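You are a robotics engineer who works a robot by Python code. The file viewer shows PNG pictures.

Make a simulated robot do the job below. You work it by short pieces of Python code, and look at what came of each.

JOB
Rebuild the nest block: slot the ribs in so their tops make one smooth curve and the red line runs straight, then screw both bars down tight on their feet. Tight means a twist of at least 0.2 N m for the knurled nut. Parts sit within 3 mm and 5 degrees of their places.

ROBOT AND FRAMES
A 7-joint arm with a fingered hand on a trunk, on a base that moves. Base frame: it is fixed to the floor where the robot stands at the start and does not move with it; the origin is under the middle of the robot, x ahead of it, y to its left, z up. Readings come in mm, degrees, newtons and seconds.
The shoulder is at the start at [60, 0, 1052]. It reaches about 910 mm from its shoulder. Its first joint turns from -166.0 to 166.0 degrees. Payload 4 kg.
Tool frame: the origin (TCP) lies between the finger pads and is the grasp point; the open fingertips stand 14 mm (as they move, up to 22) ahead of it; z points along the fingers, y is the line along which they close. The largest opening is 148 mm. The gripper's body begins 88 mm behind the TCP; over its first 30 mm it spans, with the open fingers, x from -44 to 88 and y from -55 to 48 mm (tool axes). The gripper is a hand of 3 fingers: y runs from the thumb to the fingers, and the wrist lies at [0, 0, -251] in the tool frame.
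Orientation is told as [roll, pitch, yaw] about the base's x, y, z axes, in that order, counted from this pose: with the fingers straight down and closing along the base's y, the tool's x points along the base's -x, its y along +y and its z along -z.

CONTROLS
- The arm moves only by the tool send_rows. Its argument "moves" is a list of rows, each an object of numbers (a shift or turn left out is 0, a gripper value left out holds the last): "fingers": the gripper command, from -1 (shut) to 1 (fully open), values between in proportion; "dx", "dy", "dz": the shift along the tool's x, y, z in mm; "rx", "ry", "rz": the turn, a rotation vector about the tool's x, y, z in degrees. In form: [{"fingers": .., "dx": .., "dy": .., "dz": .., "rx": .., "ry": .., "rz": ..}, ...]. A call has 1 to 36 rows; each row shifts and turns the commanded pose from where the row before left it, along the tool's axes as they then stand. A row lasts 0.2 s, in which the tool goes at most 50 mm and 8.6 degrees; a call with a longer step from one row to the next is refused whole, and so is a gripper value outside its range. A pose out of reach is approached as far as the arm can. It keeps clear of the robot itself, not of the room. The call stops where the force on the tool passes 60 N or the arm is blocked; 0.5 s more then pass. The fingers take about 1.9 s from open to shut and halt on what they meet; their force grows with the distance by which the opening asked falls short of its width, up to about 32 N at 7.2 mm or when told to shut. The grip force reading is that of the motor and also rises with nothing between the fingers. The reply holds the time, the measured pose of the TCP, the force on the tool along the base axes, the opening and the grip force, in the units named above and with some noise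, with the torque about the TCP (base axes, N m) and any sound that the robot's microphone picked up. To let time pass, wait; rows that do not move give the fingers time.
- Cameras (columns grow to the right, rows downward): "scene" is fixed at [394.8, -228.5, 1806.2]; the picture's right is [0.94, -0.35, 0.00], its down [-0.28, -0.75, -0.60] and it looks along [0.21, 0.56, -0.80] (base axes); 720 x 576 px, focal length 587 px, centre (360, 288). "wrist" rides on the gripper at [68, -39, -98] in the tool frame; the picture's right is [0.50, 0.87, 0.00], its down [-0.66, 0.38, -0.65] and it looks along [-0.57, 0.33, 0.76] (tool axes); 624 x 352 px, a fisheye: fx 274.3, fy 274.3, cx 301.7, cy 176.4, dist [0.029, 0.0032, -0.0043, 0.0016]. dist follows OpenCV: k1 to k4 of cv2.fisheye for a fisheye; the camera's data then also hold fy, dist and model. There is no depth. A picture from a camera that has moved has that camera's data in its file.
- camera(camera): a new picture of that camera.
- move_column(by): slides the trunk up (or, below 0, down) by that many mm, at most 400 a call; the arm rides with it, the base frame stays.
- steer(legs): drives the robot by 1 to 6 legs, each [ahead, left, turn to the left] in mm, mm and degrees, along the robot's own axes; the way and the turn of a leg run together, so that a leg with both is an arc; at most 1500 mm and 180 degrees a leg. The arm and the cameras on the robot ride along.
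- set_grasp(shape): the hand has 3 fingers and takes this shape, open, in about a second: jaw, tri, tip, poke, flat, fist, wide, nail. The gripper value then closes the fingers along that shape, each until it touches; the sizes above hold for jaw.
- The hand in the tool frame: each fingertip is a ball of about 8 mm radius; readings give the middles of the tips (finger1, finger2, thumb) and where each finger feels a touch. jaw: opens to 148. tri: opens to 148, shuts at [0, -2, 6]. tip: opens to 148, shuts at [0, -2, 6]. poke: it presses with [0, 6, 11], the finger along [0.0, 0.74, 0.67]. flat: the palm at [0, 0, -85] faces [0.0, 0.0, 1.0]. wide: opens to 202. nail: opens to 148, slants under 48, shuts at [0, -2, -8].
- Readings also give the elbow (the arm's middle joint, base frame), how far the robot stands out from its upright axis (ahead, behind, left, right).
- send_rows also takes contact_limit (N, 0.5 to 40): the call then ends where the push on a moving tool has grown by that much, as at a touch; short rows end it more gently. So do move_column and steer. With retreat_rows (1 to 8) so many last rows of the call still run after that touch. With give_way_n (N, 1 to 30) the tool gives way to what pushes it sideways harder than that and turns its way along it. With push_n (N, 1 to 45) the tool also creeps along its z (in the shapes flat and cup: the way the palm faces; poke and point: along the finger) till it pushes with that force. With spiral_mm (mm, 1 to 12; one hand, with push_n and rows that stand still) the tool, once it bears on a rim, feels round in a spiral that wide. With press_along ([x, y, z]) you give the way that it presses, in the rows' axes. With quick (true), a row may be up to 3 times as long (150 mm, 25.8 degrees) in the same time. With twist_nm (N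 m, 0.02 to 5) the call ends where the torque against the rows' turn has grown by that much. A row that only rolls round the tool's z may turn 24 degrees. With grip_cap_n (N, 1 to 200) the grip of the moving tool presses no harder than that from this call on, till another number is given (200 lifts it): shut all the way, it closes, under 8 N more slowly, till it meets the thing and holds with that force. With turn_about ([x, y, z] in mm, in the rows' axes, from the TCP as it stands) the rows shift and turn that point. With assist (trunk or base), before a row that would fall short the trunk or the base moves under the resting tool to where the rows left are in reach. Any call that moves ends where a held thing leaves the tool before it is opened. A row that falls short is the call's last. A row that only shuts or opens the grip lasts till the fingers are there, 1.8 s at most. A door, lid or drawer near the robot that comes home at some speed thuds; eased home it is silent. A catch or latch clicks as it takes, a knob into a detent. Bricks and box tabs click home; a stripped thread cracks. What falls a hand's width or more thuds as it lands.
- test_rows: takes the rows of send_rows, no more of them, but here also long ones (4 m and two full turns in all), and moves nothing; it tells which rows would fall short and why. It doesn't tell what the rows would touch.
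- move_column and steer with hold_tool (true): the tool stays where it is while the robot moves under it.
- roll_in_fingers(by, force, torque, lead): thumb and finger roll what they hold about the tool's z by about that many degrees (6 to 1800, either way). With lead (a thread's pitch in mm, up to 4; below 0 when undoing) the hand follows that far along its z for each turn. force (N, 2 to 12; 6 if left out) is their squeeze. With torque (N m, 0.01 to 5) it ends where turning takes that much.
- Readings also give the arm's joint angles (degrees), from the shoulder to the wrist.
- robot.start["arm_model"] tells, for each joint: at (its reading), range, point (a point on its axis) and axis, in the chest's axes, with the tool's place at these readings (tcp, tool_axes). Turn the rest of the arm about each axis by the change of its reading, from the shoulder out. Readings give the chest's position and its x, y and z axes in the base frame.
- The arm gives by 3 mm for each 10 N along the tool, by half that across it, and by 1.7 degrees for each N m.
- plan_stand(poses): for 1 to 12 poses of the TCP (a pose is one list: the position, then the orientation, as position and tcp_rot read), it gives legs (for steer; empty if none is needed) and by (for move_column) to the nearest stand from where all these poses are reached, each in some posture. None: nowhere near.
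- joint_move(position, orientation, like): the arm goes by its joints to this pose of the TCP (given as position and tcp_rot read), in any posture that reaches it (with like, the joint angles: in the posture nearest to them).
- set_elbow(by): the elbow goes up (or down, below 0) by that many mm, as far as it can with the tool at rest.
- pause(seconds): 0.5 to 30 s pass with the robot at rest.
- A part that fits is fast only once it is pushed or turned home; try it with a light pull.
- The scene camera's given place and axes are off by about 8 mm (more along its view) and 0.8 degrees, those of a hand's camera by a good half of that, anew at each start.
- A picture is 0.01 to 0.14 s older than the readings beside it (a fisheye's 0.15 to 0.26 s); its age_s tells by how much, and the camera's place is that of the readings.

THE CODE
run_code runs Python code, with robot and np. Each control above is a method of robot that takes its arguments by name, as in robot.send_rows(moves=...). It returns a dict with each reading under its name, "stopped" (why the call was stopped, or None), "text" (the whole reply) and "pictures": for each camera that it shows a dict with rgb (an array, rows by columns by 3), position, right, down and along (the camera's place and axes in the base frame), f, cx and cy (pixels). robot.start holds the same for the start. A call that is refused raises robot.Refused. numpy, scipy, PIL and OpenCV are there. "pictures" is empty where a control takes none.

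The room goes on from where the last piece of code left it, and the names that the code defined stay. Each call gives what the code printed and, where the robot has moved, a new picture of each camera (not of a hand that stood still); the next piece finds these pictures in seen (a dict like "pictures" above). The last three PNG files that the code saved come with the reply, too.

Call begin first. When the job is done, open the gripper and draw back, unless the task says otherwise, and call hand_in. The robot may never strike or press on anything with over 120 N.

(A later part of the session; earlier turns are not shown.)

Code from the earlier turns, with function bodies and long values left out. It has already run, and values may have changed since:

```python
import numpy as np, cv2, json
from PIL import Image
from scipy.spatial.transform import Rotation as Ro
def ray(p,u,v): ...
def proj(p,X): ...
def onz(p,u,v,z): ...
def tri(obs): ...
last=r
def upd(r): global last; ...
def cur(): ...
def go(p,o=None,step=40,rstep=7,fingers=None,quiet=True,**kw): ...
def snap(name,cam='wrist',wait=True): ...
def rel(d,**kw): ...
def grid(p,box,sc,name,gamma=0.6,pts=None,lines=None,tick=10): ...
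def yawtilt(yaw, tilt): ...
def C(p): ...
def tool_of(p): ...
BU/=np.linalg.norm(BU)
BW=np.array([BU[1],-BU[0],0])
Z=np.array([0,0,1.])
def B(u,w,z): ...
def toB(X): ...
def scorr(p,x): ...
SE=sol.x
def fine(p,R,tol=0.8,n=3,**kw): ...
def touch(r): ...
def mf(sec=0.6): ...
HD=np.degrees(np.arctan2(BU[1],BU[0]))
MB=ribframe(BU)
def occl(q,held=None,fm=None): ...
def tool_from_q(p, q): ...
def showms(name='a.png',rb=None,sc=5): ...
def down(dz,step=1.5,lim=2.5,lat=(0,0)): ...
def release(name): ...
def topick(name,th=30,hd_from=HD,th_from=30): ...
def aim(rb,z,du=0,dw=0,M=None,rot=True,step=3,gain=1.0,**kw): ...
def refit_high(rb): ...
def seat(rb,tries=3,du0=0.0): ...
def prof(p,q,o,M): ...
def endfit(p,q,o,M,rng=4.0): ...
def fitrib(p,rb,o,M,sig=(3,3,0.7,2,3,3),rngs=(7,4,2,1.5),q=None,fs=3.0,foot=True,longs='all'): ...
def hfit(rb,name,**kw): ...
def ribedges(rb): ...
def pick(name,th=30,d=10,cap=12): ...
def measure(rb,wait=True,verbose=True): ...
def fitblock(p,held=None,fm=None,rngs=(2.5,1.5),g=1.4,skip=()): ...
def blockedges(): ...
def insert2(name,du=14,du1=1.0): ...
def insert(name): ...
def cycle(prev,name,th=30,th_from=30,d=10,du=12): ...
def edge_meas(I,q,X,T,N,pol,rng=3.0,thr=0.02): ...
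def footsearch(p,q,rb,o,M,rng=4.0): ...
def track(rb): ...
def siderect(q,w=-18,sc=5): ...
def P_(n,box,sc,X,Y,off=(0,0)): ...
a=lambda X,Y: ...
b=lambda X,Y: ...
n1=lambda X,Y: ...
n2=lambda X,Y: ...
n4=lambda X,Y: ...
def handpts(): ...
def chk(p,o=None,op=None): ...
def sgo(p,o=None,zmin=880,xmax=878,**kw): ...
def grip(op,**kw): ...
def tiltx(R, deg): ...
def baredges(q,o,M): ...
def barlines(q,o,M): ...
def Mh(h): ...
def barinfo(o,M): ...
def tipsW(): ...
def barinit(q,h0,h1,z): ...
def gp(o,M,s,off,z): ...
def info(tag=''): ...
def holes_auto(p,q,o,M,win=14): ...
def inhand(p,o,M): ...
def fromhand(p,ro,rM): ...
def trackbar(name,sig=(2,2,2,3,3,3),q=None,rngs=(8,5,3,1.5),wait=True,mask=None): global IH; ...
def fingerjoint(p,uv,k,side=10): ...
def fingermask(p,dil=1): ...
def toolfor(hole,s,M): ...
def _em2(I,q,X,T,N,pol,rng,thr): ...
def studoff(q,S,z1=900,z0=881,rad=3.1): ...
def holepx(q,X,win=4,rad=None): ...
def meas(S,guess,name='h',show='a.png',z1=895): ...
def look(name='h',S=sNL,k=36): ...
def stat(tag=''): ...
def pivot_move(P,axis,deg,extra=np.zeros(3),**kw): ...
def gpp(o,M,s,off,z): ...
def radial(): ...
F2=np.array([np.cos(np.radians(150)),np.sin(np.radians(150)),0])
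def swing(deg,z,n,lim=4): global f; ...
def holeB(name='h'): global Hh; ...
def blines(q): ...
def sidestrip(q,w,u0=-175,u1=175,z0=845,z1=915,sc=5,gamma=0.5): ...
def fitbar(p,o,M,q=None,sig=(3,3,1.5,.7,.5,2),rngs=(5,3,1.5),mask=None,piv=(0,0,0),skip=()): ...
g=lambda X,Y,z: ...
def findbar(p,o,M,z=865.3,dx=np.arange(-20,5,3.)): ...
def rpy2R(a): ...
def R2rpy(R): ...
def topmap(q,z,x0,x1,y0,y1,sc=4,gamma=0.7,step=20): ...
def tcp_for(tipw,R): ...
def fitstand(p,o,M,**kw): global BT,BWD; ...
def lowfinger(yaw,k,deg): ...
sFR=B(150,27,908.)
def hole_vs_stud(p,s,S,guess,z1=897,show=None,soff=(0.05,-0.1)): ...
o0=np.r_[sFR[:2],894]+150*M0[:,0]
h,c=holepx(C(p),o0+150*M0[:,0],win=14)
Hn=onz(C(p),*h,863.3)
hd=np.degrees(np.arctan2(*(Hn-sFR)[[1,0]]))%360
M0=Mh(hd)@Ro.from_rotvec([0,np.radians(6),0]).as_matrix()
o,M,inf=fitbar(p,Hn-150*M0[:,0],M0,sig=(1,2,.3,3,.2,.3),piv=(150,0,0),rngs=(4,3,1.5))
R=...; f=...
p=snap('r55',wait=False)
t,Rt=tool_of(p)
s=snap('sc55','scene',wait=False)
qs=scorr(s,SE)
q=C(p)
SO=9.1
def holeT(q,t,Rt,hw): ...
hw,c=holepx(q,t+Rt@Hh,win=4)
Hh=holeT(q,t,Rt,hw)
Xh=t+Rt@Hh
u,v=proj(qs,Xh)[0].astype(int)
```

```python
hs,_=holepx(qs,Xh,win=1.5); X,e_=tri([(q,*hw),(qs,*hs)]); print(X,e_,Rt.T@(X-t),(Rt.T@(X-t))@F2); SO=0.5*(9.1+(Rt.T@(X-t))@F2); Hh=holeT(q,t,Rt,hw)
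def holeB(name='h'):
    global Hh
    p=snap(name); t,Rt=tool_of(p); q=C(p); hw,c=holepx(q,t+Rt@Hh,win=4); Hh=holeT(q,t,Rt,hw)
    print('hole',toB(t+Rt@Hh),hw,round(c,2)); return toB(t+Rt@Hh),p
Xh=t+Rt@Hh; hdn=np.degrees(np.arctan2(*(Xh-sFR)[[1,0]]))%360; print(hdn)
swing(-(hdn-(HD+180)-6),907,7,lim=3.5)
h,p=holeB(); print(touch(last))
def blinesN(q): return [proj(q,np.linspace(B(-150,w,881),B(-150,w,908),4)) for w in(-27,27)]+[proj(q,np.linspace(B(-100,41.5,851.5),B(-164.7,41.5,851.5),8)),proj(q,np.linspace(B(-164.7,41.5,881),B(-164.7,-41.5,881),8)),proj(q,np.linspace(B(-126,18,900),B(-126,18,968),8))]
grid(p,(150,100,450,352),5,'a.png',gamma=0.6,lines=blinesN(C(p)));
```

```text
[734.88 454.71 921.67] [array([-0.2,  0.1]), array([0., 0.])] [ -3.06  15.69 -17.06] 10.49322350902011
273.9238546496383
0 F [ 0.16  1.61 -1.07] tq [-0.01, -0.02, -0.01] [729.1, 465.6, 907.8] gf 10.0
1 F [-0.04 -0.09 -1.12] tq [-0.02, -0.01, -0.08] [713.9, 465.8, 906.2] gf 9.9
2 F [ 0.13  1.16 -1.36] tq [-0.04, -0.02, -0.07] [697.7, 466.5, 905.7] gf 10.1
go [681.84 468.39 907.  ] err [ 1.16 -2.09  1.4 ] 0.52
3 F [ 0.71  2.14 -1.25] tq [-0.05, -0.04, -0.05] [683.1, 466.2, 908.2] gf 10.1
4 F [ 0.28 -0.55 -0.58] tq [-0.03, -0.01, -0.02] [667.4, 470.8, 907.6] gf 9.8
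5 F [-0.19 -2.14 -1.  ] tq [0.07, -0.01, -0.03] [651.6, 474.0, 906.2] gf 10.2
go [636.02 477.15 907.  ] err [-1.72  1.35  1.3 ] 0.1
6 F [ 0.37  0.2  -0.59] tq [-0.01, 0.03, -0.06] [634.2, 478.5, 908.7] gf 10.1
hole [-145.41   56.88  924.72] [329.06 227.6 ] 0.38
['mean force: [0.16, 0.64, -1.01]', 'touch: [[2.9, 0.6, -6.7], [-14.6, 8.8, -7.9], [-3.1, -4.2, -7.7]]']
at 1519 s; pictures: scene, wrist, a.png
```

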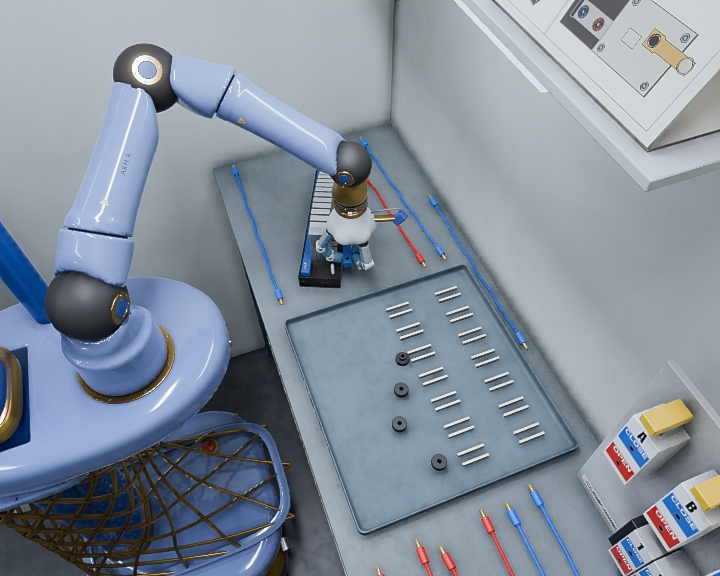

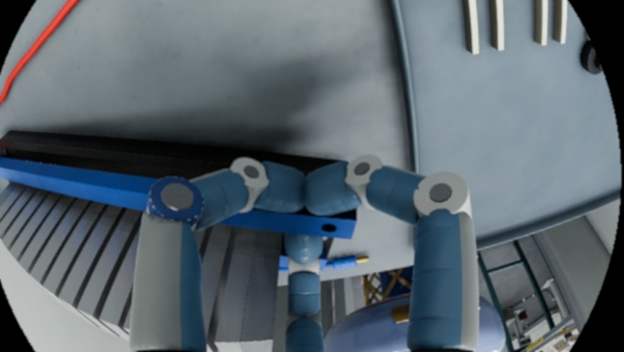

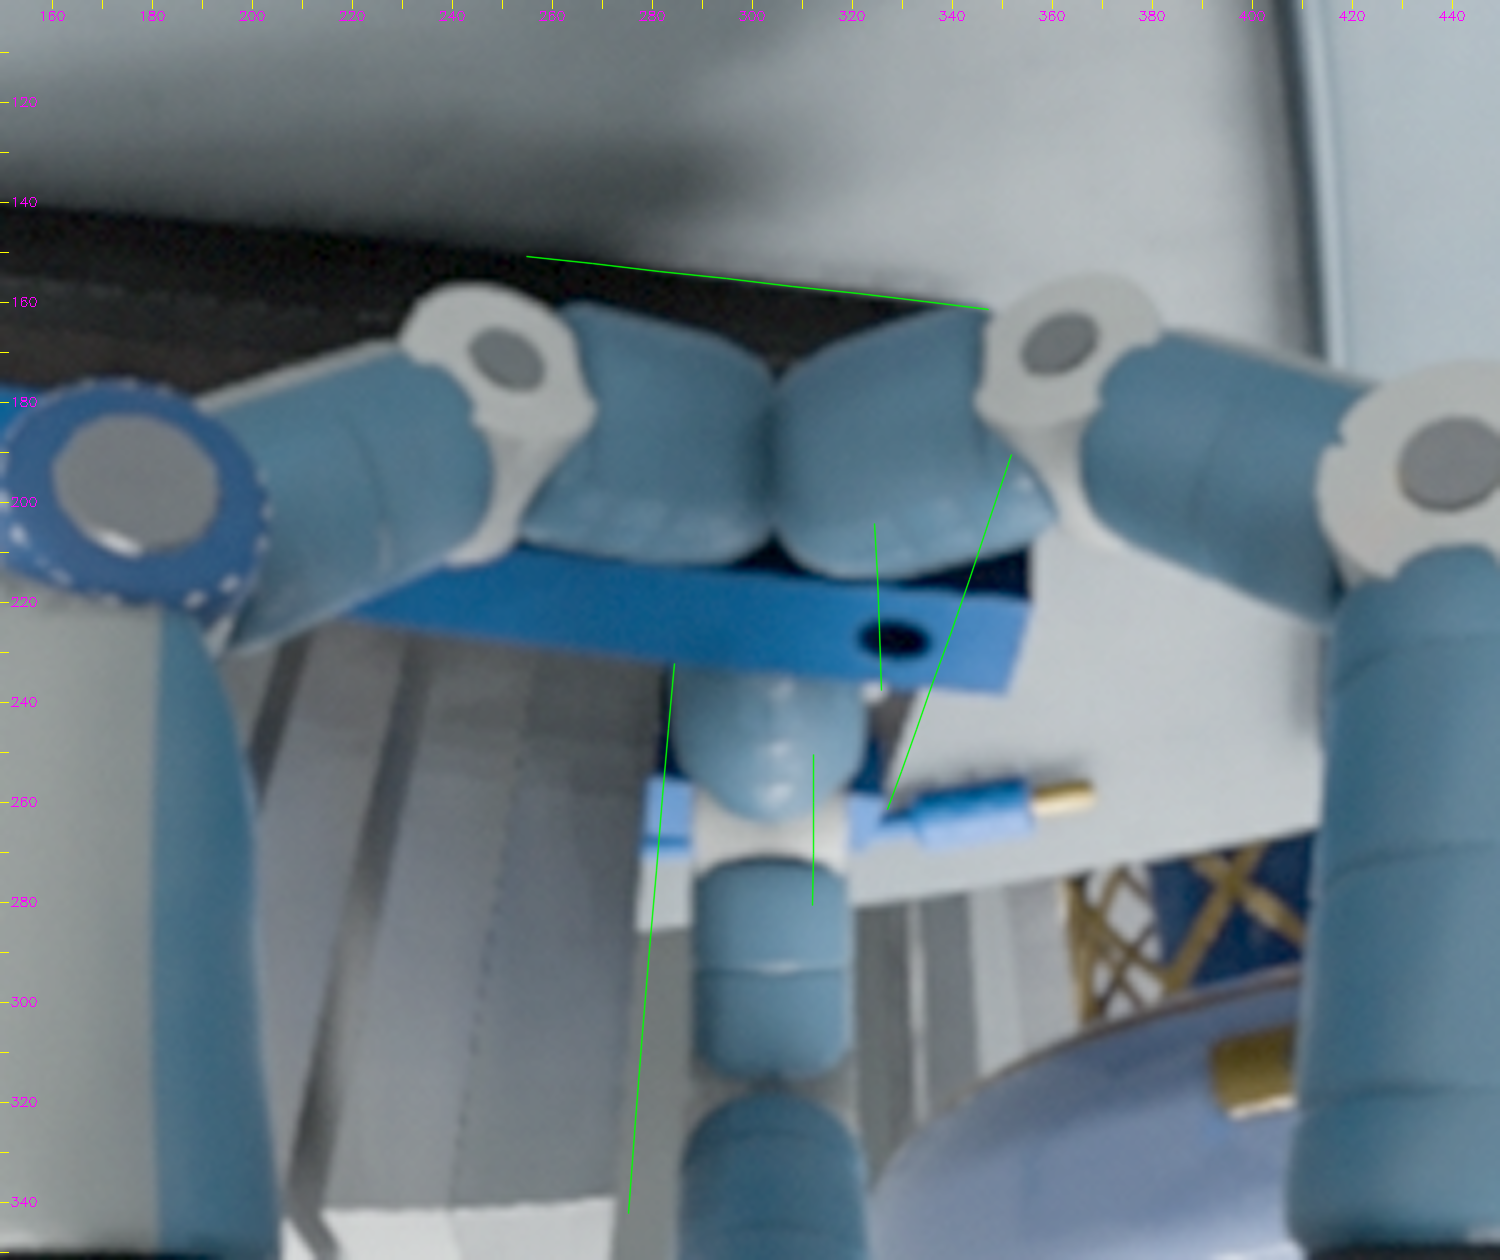

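```python
swing(-4.6,907,3,lim=3)
h,p=holeB(); print(touch(last))
for k in range(3):
    dw=27.0-h[1]
    if abs(dw)<0.7: break
    r=rel(BW*dw*0.85+BU*np.clip(0.4*(f@BU),-1,1),contact_limit=2); f=stat(); print(MB.T@f); h,p=holeB()
s=snap('sc56','scene',wait=False); qs=scorr(s,SE); sNR=B(-150,27,908.)
hs,c=holepx(qs,B(*h),win=1.5); X,e_=tri([(C(p),*holepx(C(p),B(*h))[0]),(qs,*hs)]); print(toB(X),e_,c)
grid(p,(150,100,450,352),5,'a.png',gamma=0.6,lines=blinesN(C(p)));
grid(s,(300,220,370,290),10,'b.png',gamma=0.8,pts=[hs],lines=[proj(qs,np.linspace(sNR+12*Z,sNR-27*Z,5))]);
```

```text
go [626.95 480.88 907.  ] err [ 1.15  0.12 -2.5 ] 0.17
0 F [-0.14 -1.06 -0.96] tq [-0.01, -0.04, -0.07] [628.1, 481.0, 904.6] gf 10.0
1 F [ 0.8   1.58 -0.99] tq [-0.03, 0.0, -0.05] [621.6, 481.9, 907.2] gf 9.7
2 F [-0.48 -1.58 -0.53] tq [0.0, -0.03, -0.04] [613.7, 486.7, 906.8] gf 9.5
hole [-148.62   35.29  925.  ] [330.15 227.57] 0.34
['mean force: [-0.73, -2.13, -0.71]', 'touch: [[3.0, 1.4, -6.8], [-14.6, 10.6, -7.8], [-3.5, -4.1, -8.0]]']
 F [ 0.37  0.49 -0.99] tq [-0.03, 0.0, -0.05] [608.2, 487.9, 908.1] gf 9.9
[ 0.6   0.13 -0.99]
hole [-148.45   29.37  925.3 ] [328.59 228.07] 0.34
 F [ 0.62 -1.68 -0.73] tq [0.06, 0.02, -0.09] [606.9, 488.0, 908.2] gf 9.9
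[-1.27  1.26 -0.73]
hole [-148.28   26.79  925.65] [329.07 228.07] 0.31
[-148.64   25.57  924.41] [array([ 0.4, -0.4]), array([-0.1, -0.1])] 0.13815467350570265
at 1528 s; pictures: scene, wrist, a.png, b.png
```

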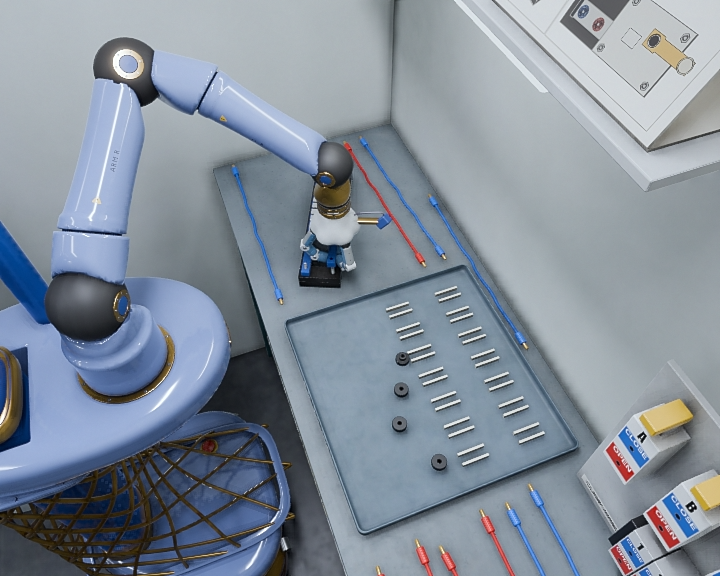

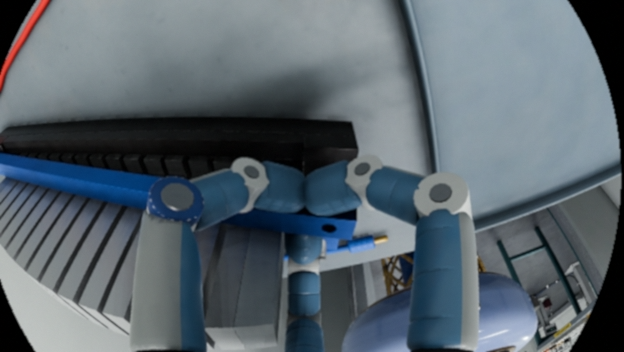

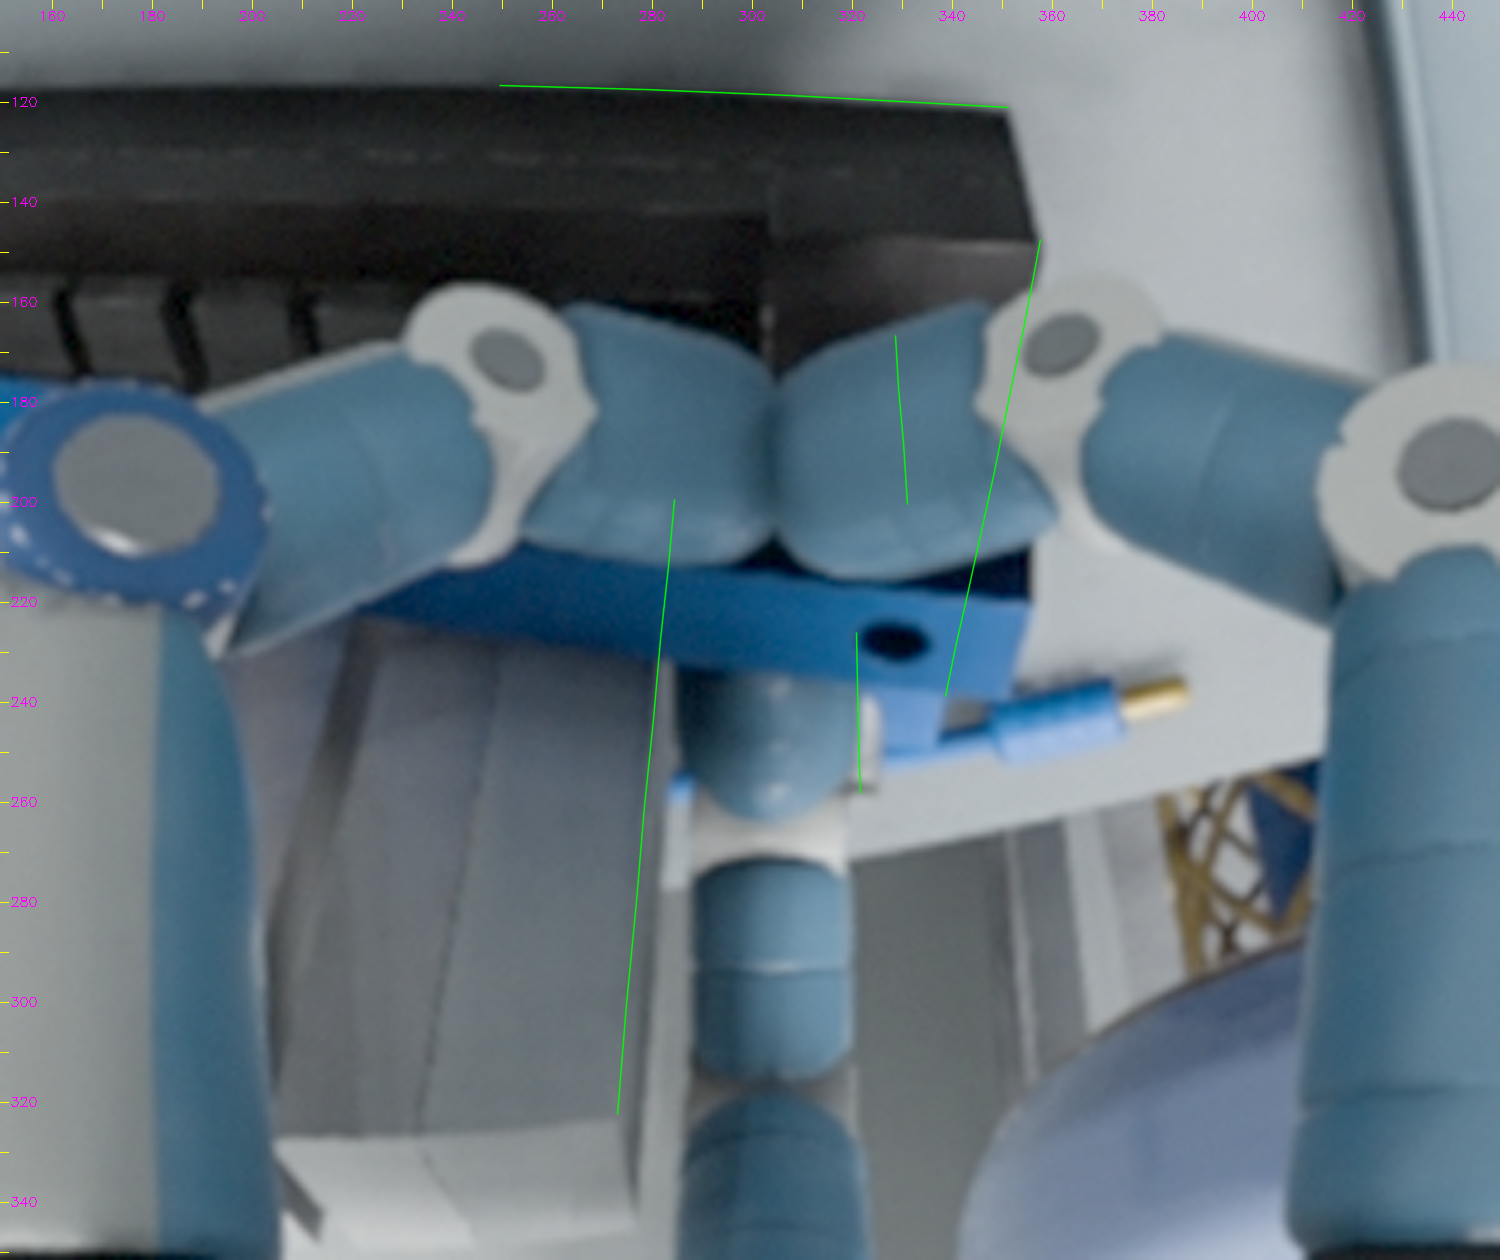

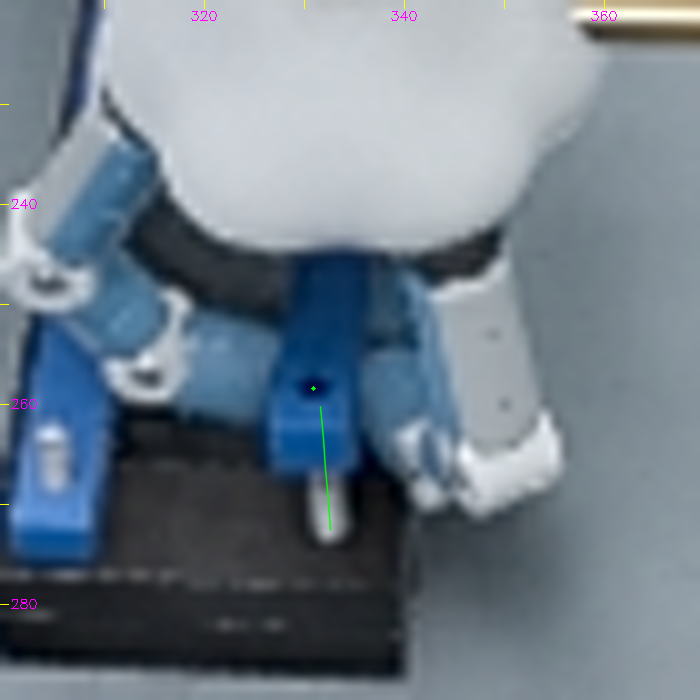

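```python
r=rel(0.9*BW-0.8*BU-3*Z,contact_limit=3); f=stat(); print(MB.T@f); h,p=holeB()
for k in range(6):
    fu=f@BU-0.5; r=rel(BU*np.clip(0.4*fu,-1,1)+BW*np.clip(0.5*(f@BW),-1,1)-2.5*Z,contact_limit=3); f=stat(k); print(MB.T@f); h,p=holeB()
    if f[2]>0.5 or r['stopped']: break
print(touch(last))
grid(p,(150,100,450,352),5,'a.png',gamma=0.6);
```

```text
F [ 0.15  0.45 -0.88] tq [-0.03, 0.03, -0.04] [607.4, 486.5, 904.9] gf 10.3
[ 0.47 -0.05 -0.88]
hole [-147.97   27.34  922.15] [328.83 227.7 ] 0.33
0 F [ 0.91  1.21 -0.86] tq [-0.04, -0.06, -0.05] [607.5, 487.1, 902.3] gf 10.7
[ 1.48  0.33 -0.86]
hole [-149.35   28.79  919.26] [328.65 227.34] 0.34
1 F [-0.09 -0.33 -0.95] tq [-0.01, -0.04, -0.07] [607.2, 487.5, 899.2] gf 10.0
[-0.34  0.05 -0.95]
hole [-150.02   26.98  916.47] [329.12 227.27] 0.34
2 F [ 0.33 -0.13 -0.78] tq [0.01, 0.01, -0.06] [606.8, 486.8, 897.3] gf 9.9
[ 0.02  0.35 -0.78]
hole [-148.56   27.36  914.09] [329.29 227.12] 0.35
3 F [-0.11 -0.98 -0.61] tq [-0.02, -0.05, -0.04] [606.9, 486.6, 895.1] gf 9.7
[-0.94  0.31 -0.61]
hole [-149.4    27.72  912.12] [329.68 227.45] 0.32
4 F [-0.4  -0.92 -0.74] tq [0.03, -0.01, -0.06] [607.0, 486.6, 892.2] gf 8.9
[-1.    0.02 -0.74]
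hole [-148.32   27.34  908.81] [326.99 226.68] 0.13
5 F [ 2.32  1.21 -0.75] tq [0.0, 0.02, -0.1] [606.1, 486.4, 890.9] gf 9.9
[ 2.06  1.61 -0.75]
hole [-150.9    26.85  905.69] [327.43 224.92] 0.15
['mean force: [2.65, 0.93, -0.37]', 'touch: [-, [-16.2, 8.3, -7.8], [-3.6, -3.5, -8.1]]']
at 1540 s; pictures: scene, wrist, a.png
```

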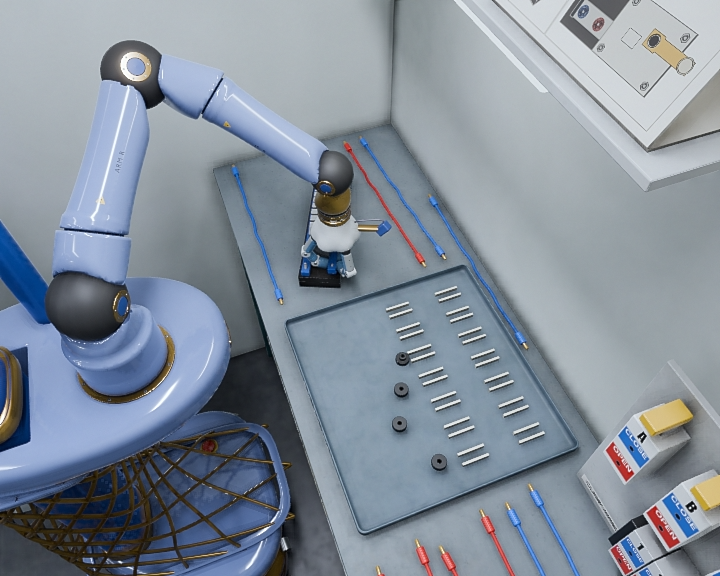

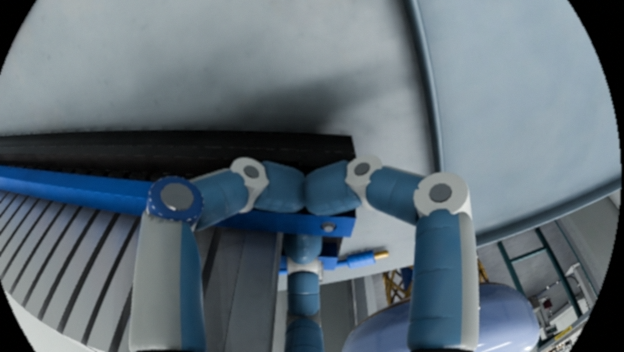

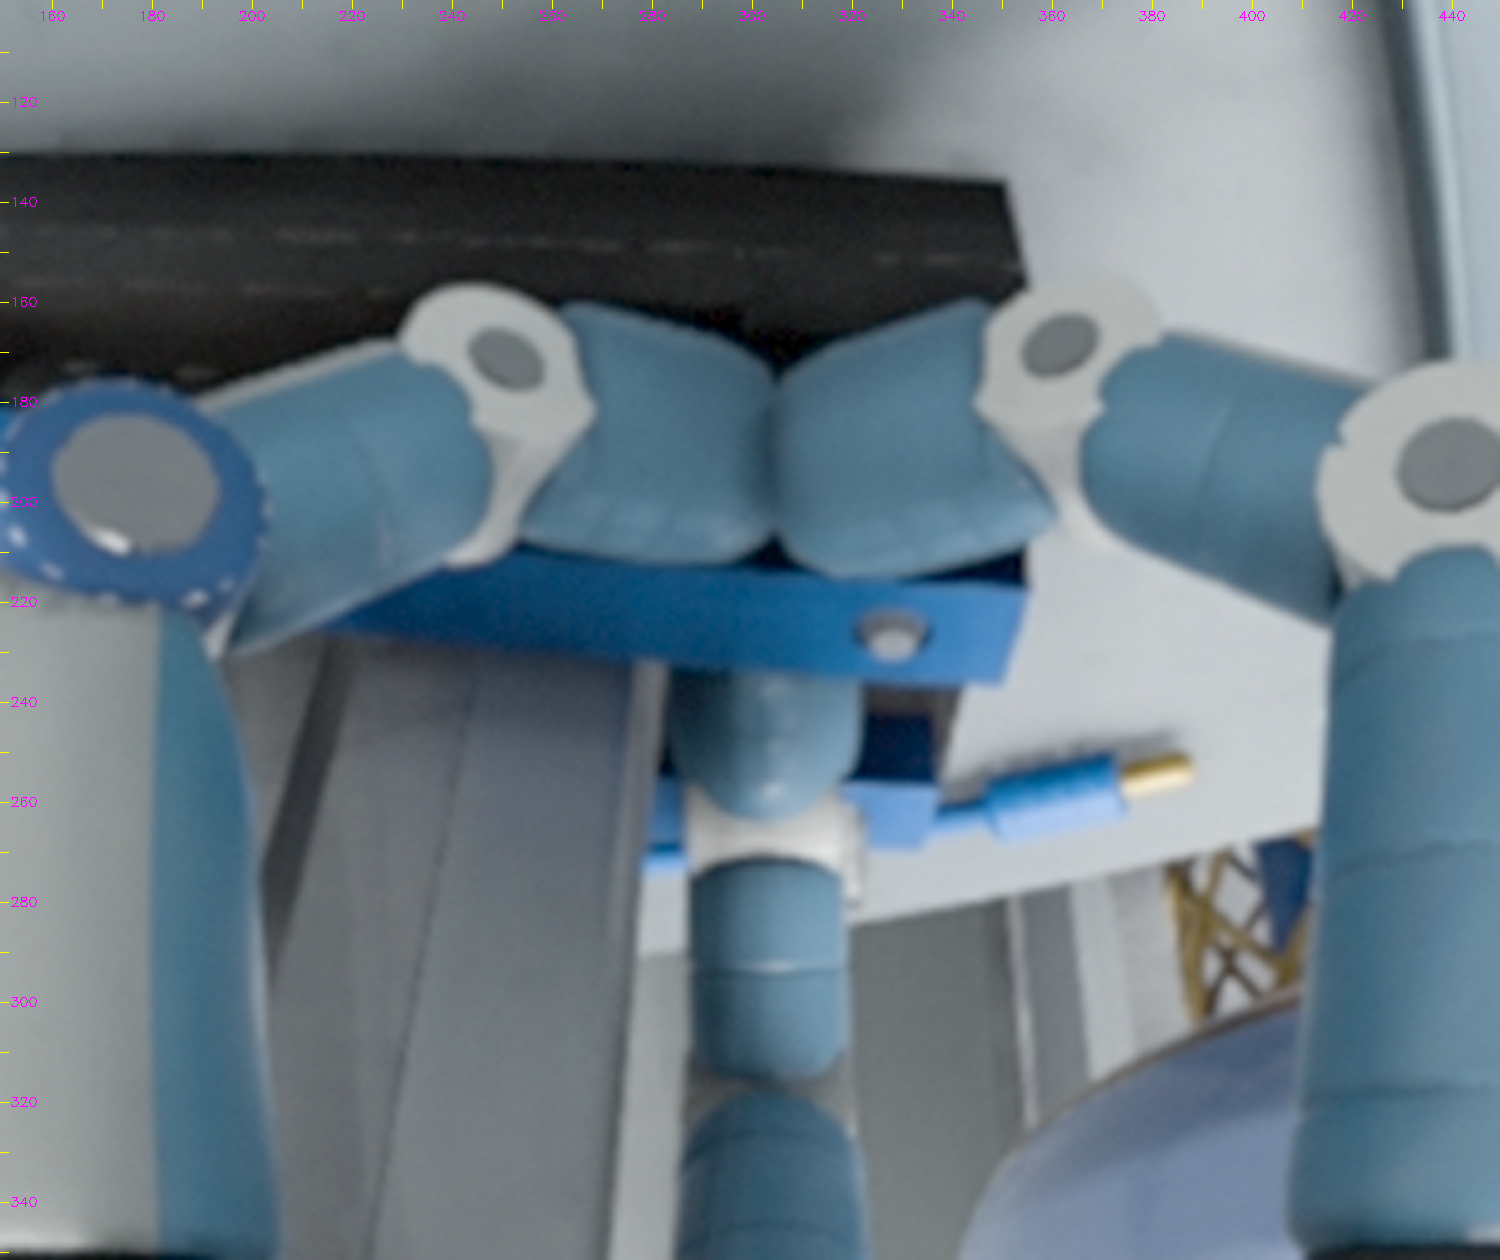

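```python
for k in range(2):
    r=rel(BU*np.clip(0.4*(f@BU),-1,1)+BW*np.clip(0.45*(f@BW),-1,1)-2.2*Z,contact_limit=2.5); f=stat(k); print(MB.T@f,touch(last))
    if f[2]>0.3 or r['stopped']: break
r=grip(33); info('open')
r=rel(4*Z-0.5*BU,contact_limit=2); print(r['stopped']); r=rel(14*Z,contact_limit=2); print(r['stopped']); r=rel(12*Z,contact_limit=3); print(r['stopped']); r=rel(15*Z-15*BU,contact_limit=3); print(r['stopped'])
t,R=cur(); go(t+[0,0,75]); p=snap('r57')
grid(p,(60,40,450,300),4,'a.png',gamma=0.6);
```

```text
0 F [-0.84  0.27 -1.36] tq [0.0, -0.02, -0.08] [607.5, 485.4, 888.1] gf 9.7
[-0.1  -0.88 -1.36] ['mean force: [-0.84, 0.27, -1.36]', 'touch: [-, [-16.0, 9.3, -7.8], [-2.6, -3.3, -7.5]]']
1 F [-0.57 -0.05 -1.08] tq [-0.01, -0.04, -0.06] [607.3, 485.9, 885.3] gf 9.8
[-0.28 -0.5  -1.08] ['mean force: [-0.57, -0.05, -1.08]', 'touch: [-, [-15.8, 8.8, -8.0], [-2.8, -4.3, -8.5]]']
open op 32.8 gf 0.0 [[21.3, 11.9, -8.5], [-22.1, 11.6, -8.6], [0.0, -23.6, -8.2]] ['mean force: [-0.08, -0.18, -0.02]'] tq [-0.02, -0.01, 0.02] [605.9, 485.9, 884.4]
None
None
None
None
go [ 600.6  473.2 1006.5] err [-1.3  3.1 -1.9] 0.1
at 1550 s; pictures: scene, wrist, a.png
```

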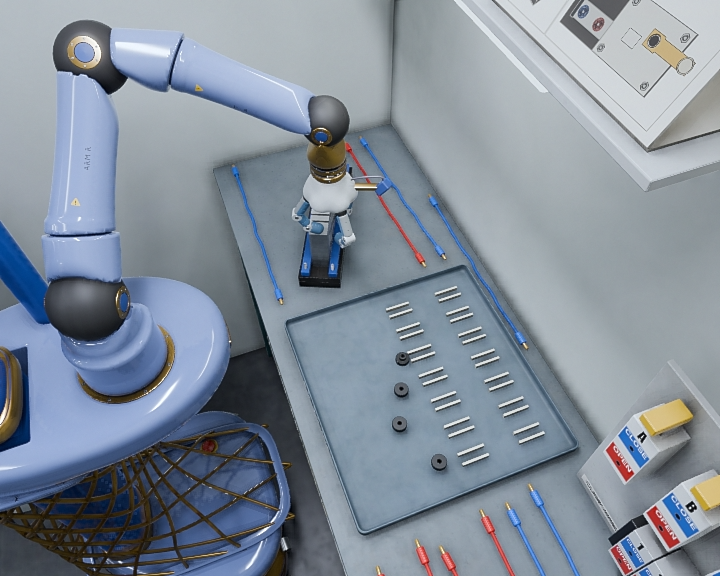

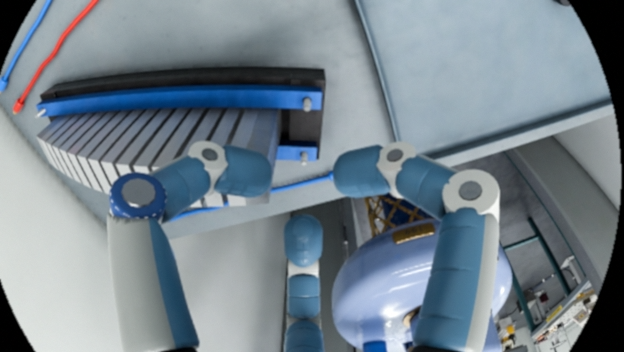

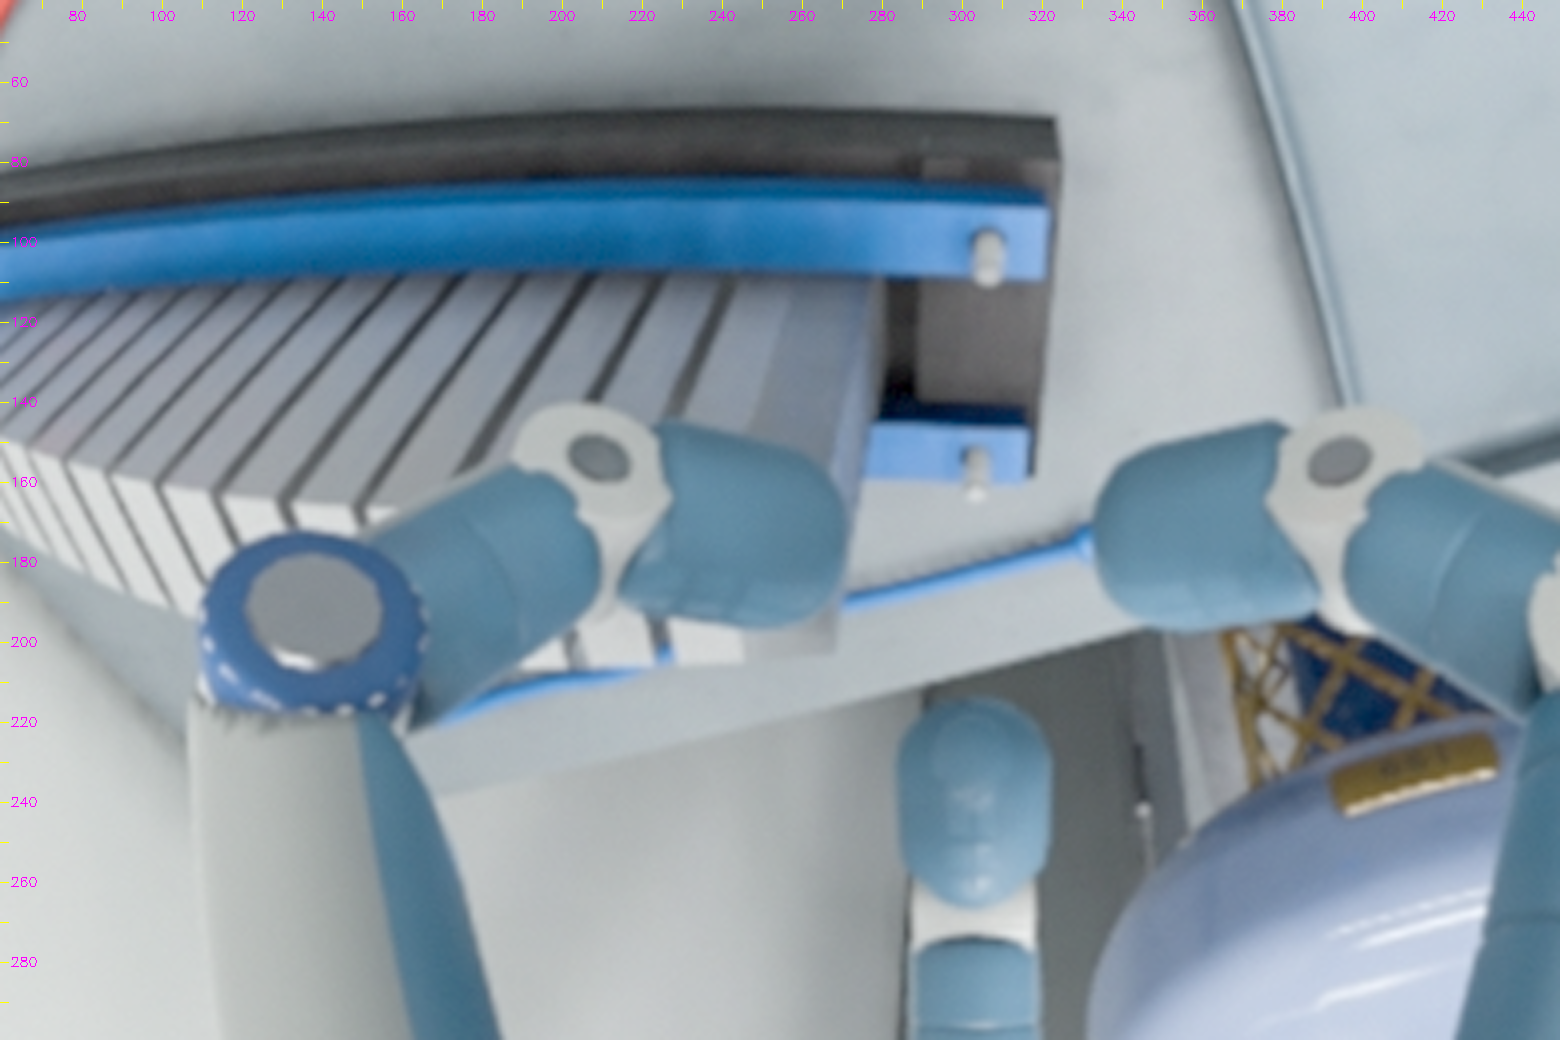

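```python
import inspect
p=snap('a0'); s=snap('s0','scene',wait=False)
print(last['text'])
Image.fromarray(np.vstack([sidestrip(C(p),35,sc=4),sidestrip(C(p),19,sc=4)])).save('o1.png')
grid(p,(0,0,624,352),2,'o2.png',tick=0)
grid(s,(0,0,720,576),2,'o3.png',gamma=0.8,tick=0)
```

```text
t: 1550.4
position: [599.2, 476.3, 1004.3]
tcp_rot: [-1.6, -1.1, 128.1]
force: [0.8, 0.1, 0.2]
mean force: [0.16, -0.06, -0.27]
torque: [0.0, -0.04, 0.01]
opening: 32.8
gripper_force: 0.1
shape: nail
fingertips: [[21.3, 11.9, -8.5], [-22.1, 11.6, -8.6], [0.0, -23.6, -8.2]]
joint angles: [-69.2, 41.7, -77.3, 110.4, 47.1, 66.8, 115.2]
elbow: [310.0, 578.5, 1360.4]
trunk travel left (down, up): [-549.0, 41.0]
robot x, y, heading: [132.2, 377.6, -0.1]
stands out: [567.0, 314.0, 334.0, 317.0]
chest position: [133.8, 376.7, 1114.3]
chest axes: [[1.0, -0.0037, -0.0001], [0.0037, 1.0, -0.0001], [0.0001, 0.0001, 1.0]]
at 1550 s; pictures: scene, wrist, o1.png, o2.png, o3.png
```

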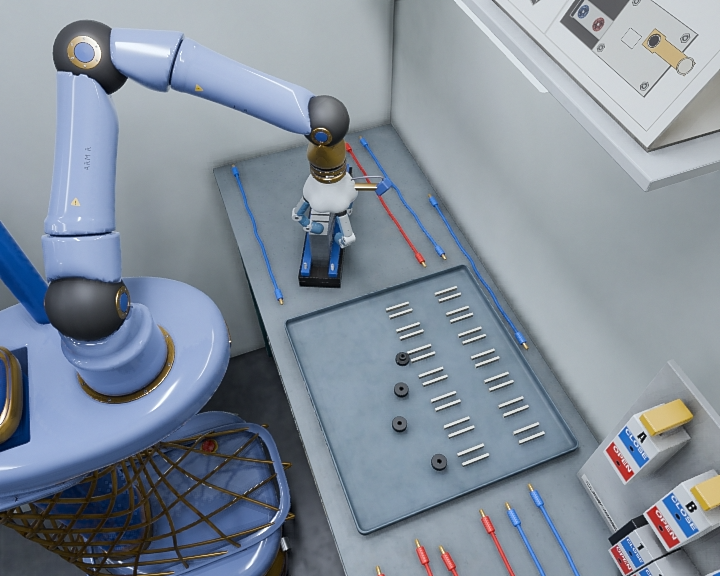

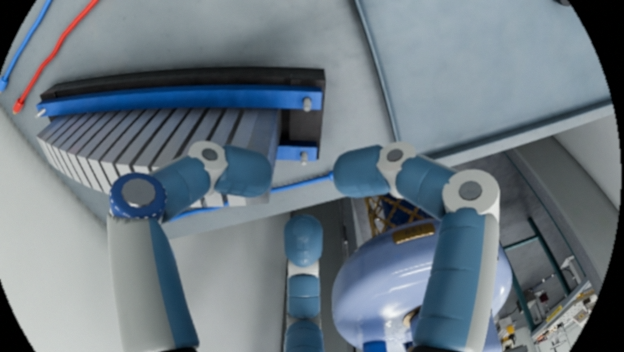

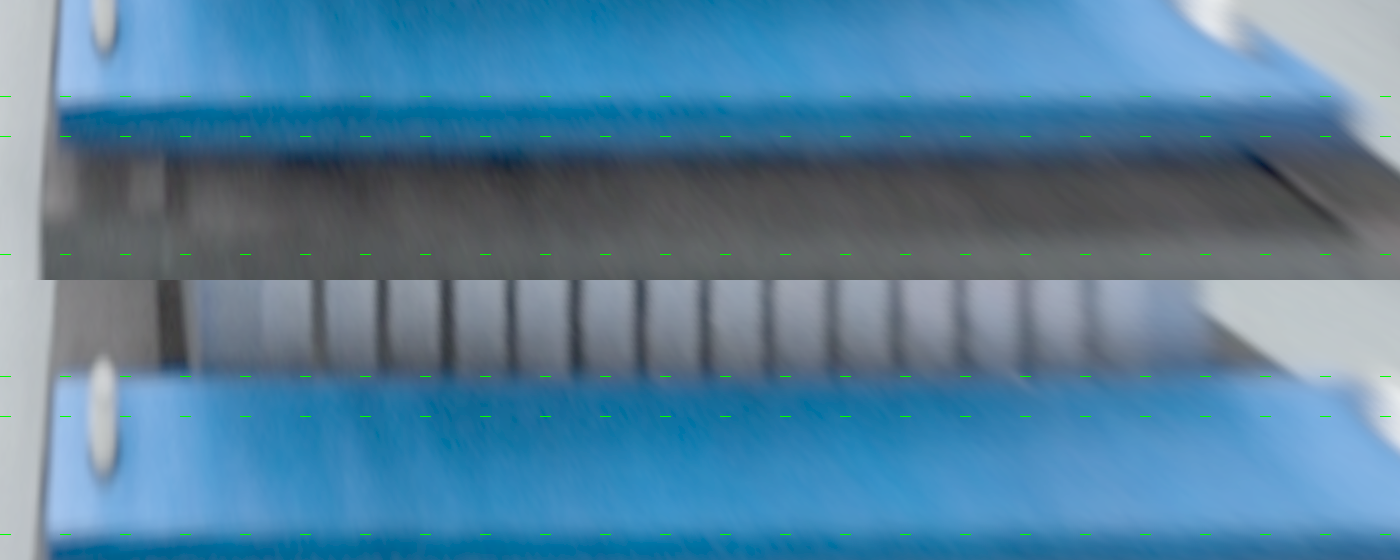

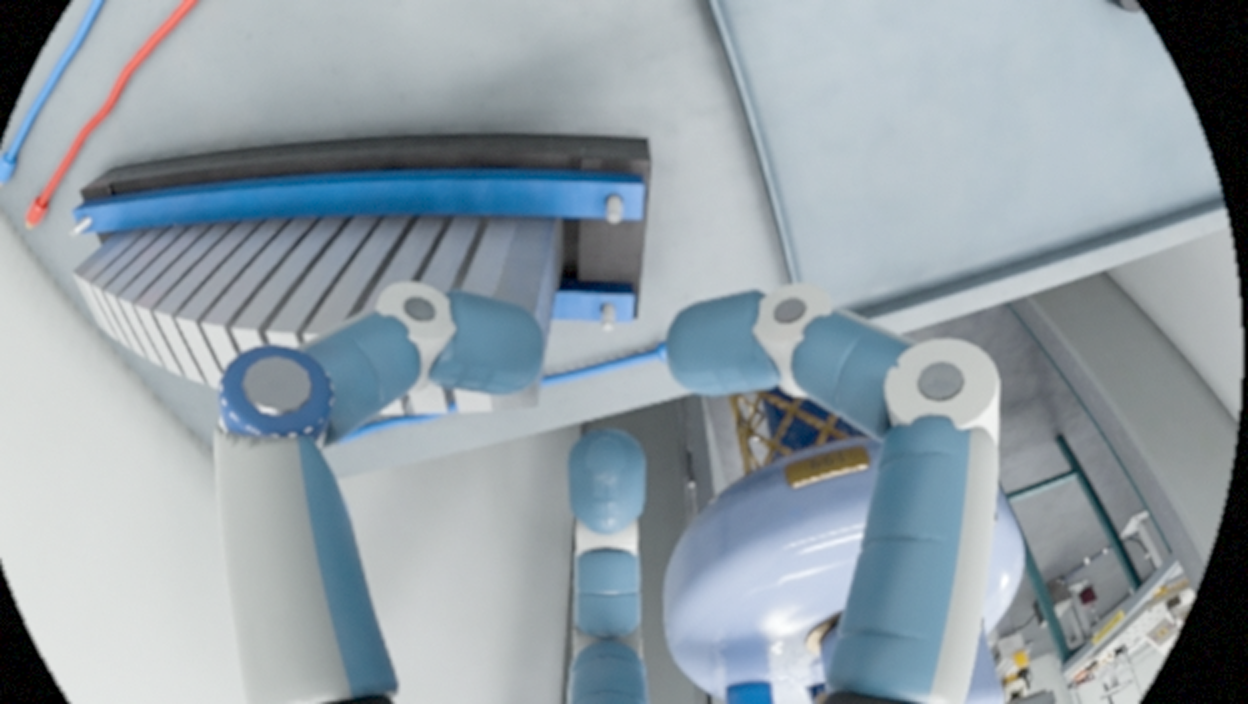

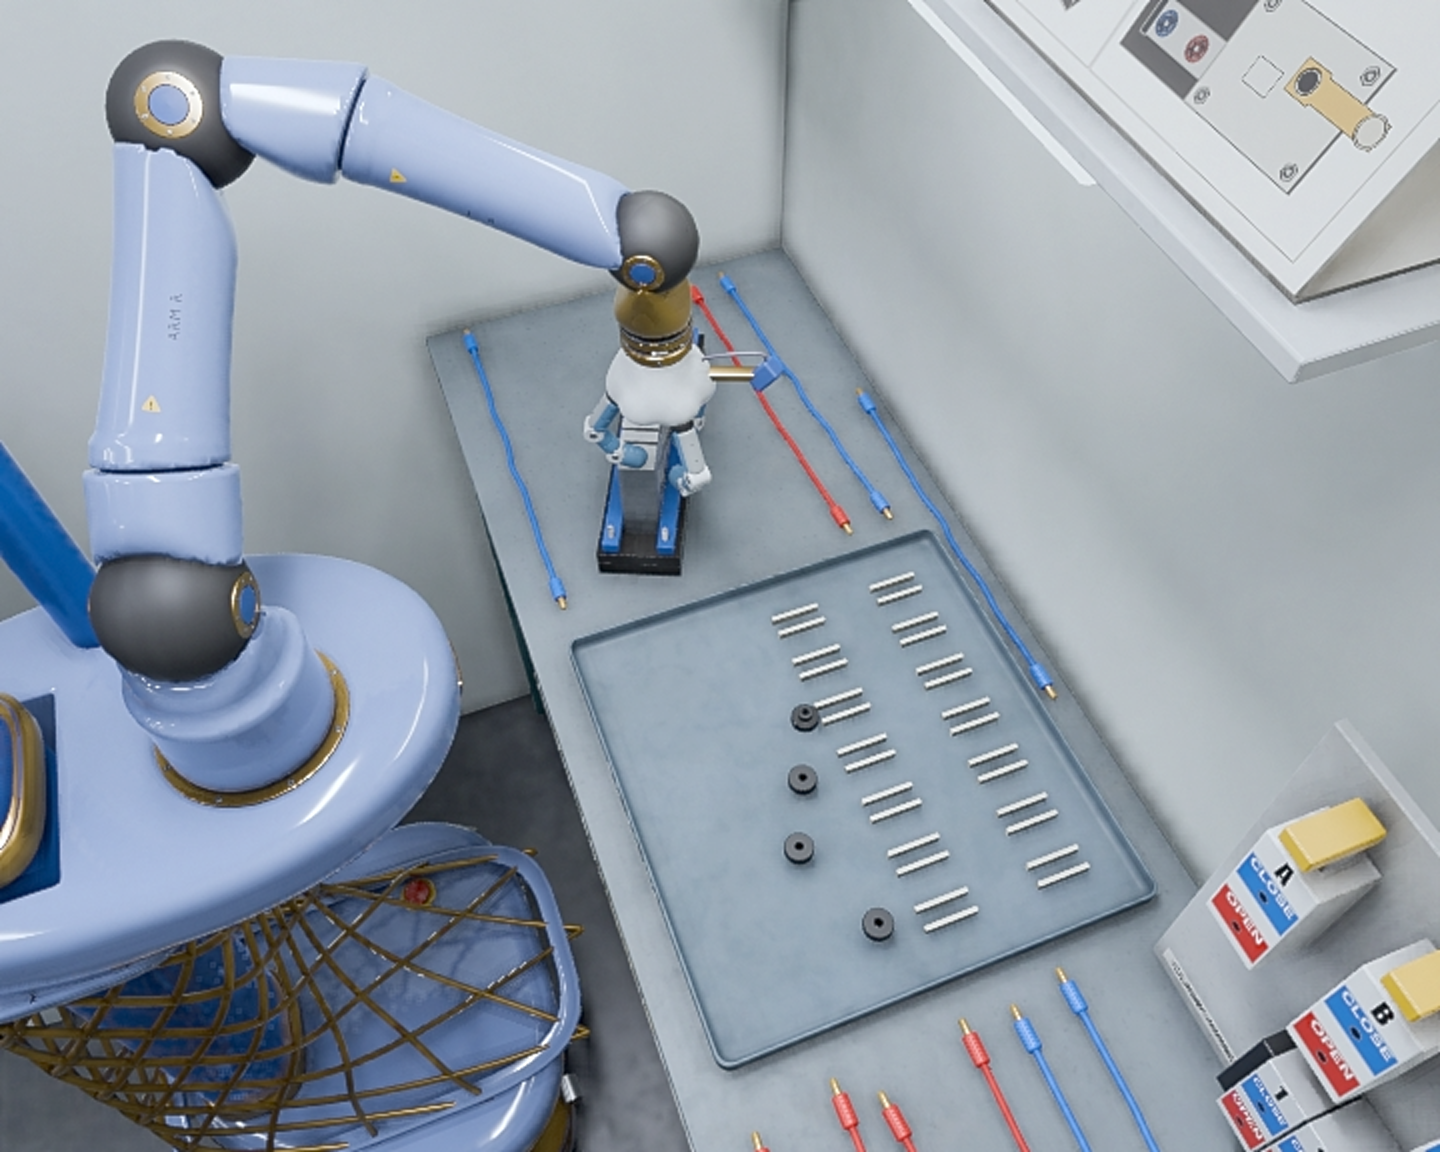

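```python
sgo([595,380,1020],[0,0,170],zmin=985)
sgo([590,260,1000],[0,0,-120],zmin=960)
sgo([590,170,940],[0,0,-60],zmin=900)
print(last['joint angles'] if 'joint angles' in last else last.keys())
p=snap('n0'); q=C(p)
Image.fromarray(topmap(q,869,540,700,20,290,sc=4,gamma=0.6)).save('o1.png')
grid(p,(0,0,624,352),2,'o2.png',tick=0)
```

```text
go [ 595.  380. 1020.] err [ 1.6 -2.2  0.5] 0.3
go [ 590.  260. 1000.] err [-0.5 -2.8  1.8] 0.33
[2.5, 32.2, -31.8, 106.3, 22.2, 47.8, -75.4]
at 1557 s; pictures: scene, wrist, o1.png, o2.png
```

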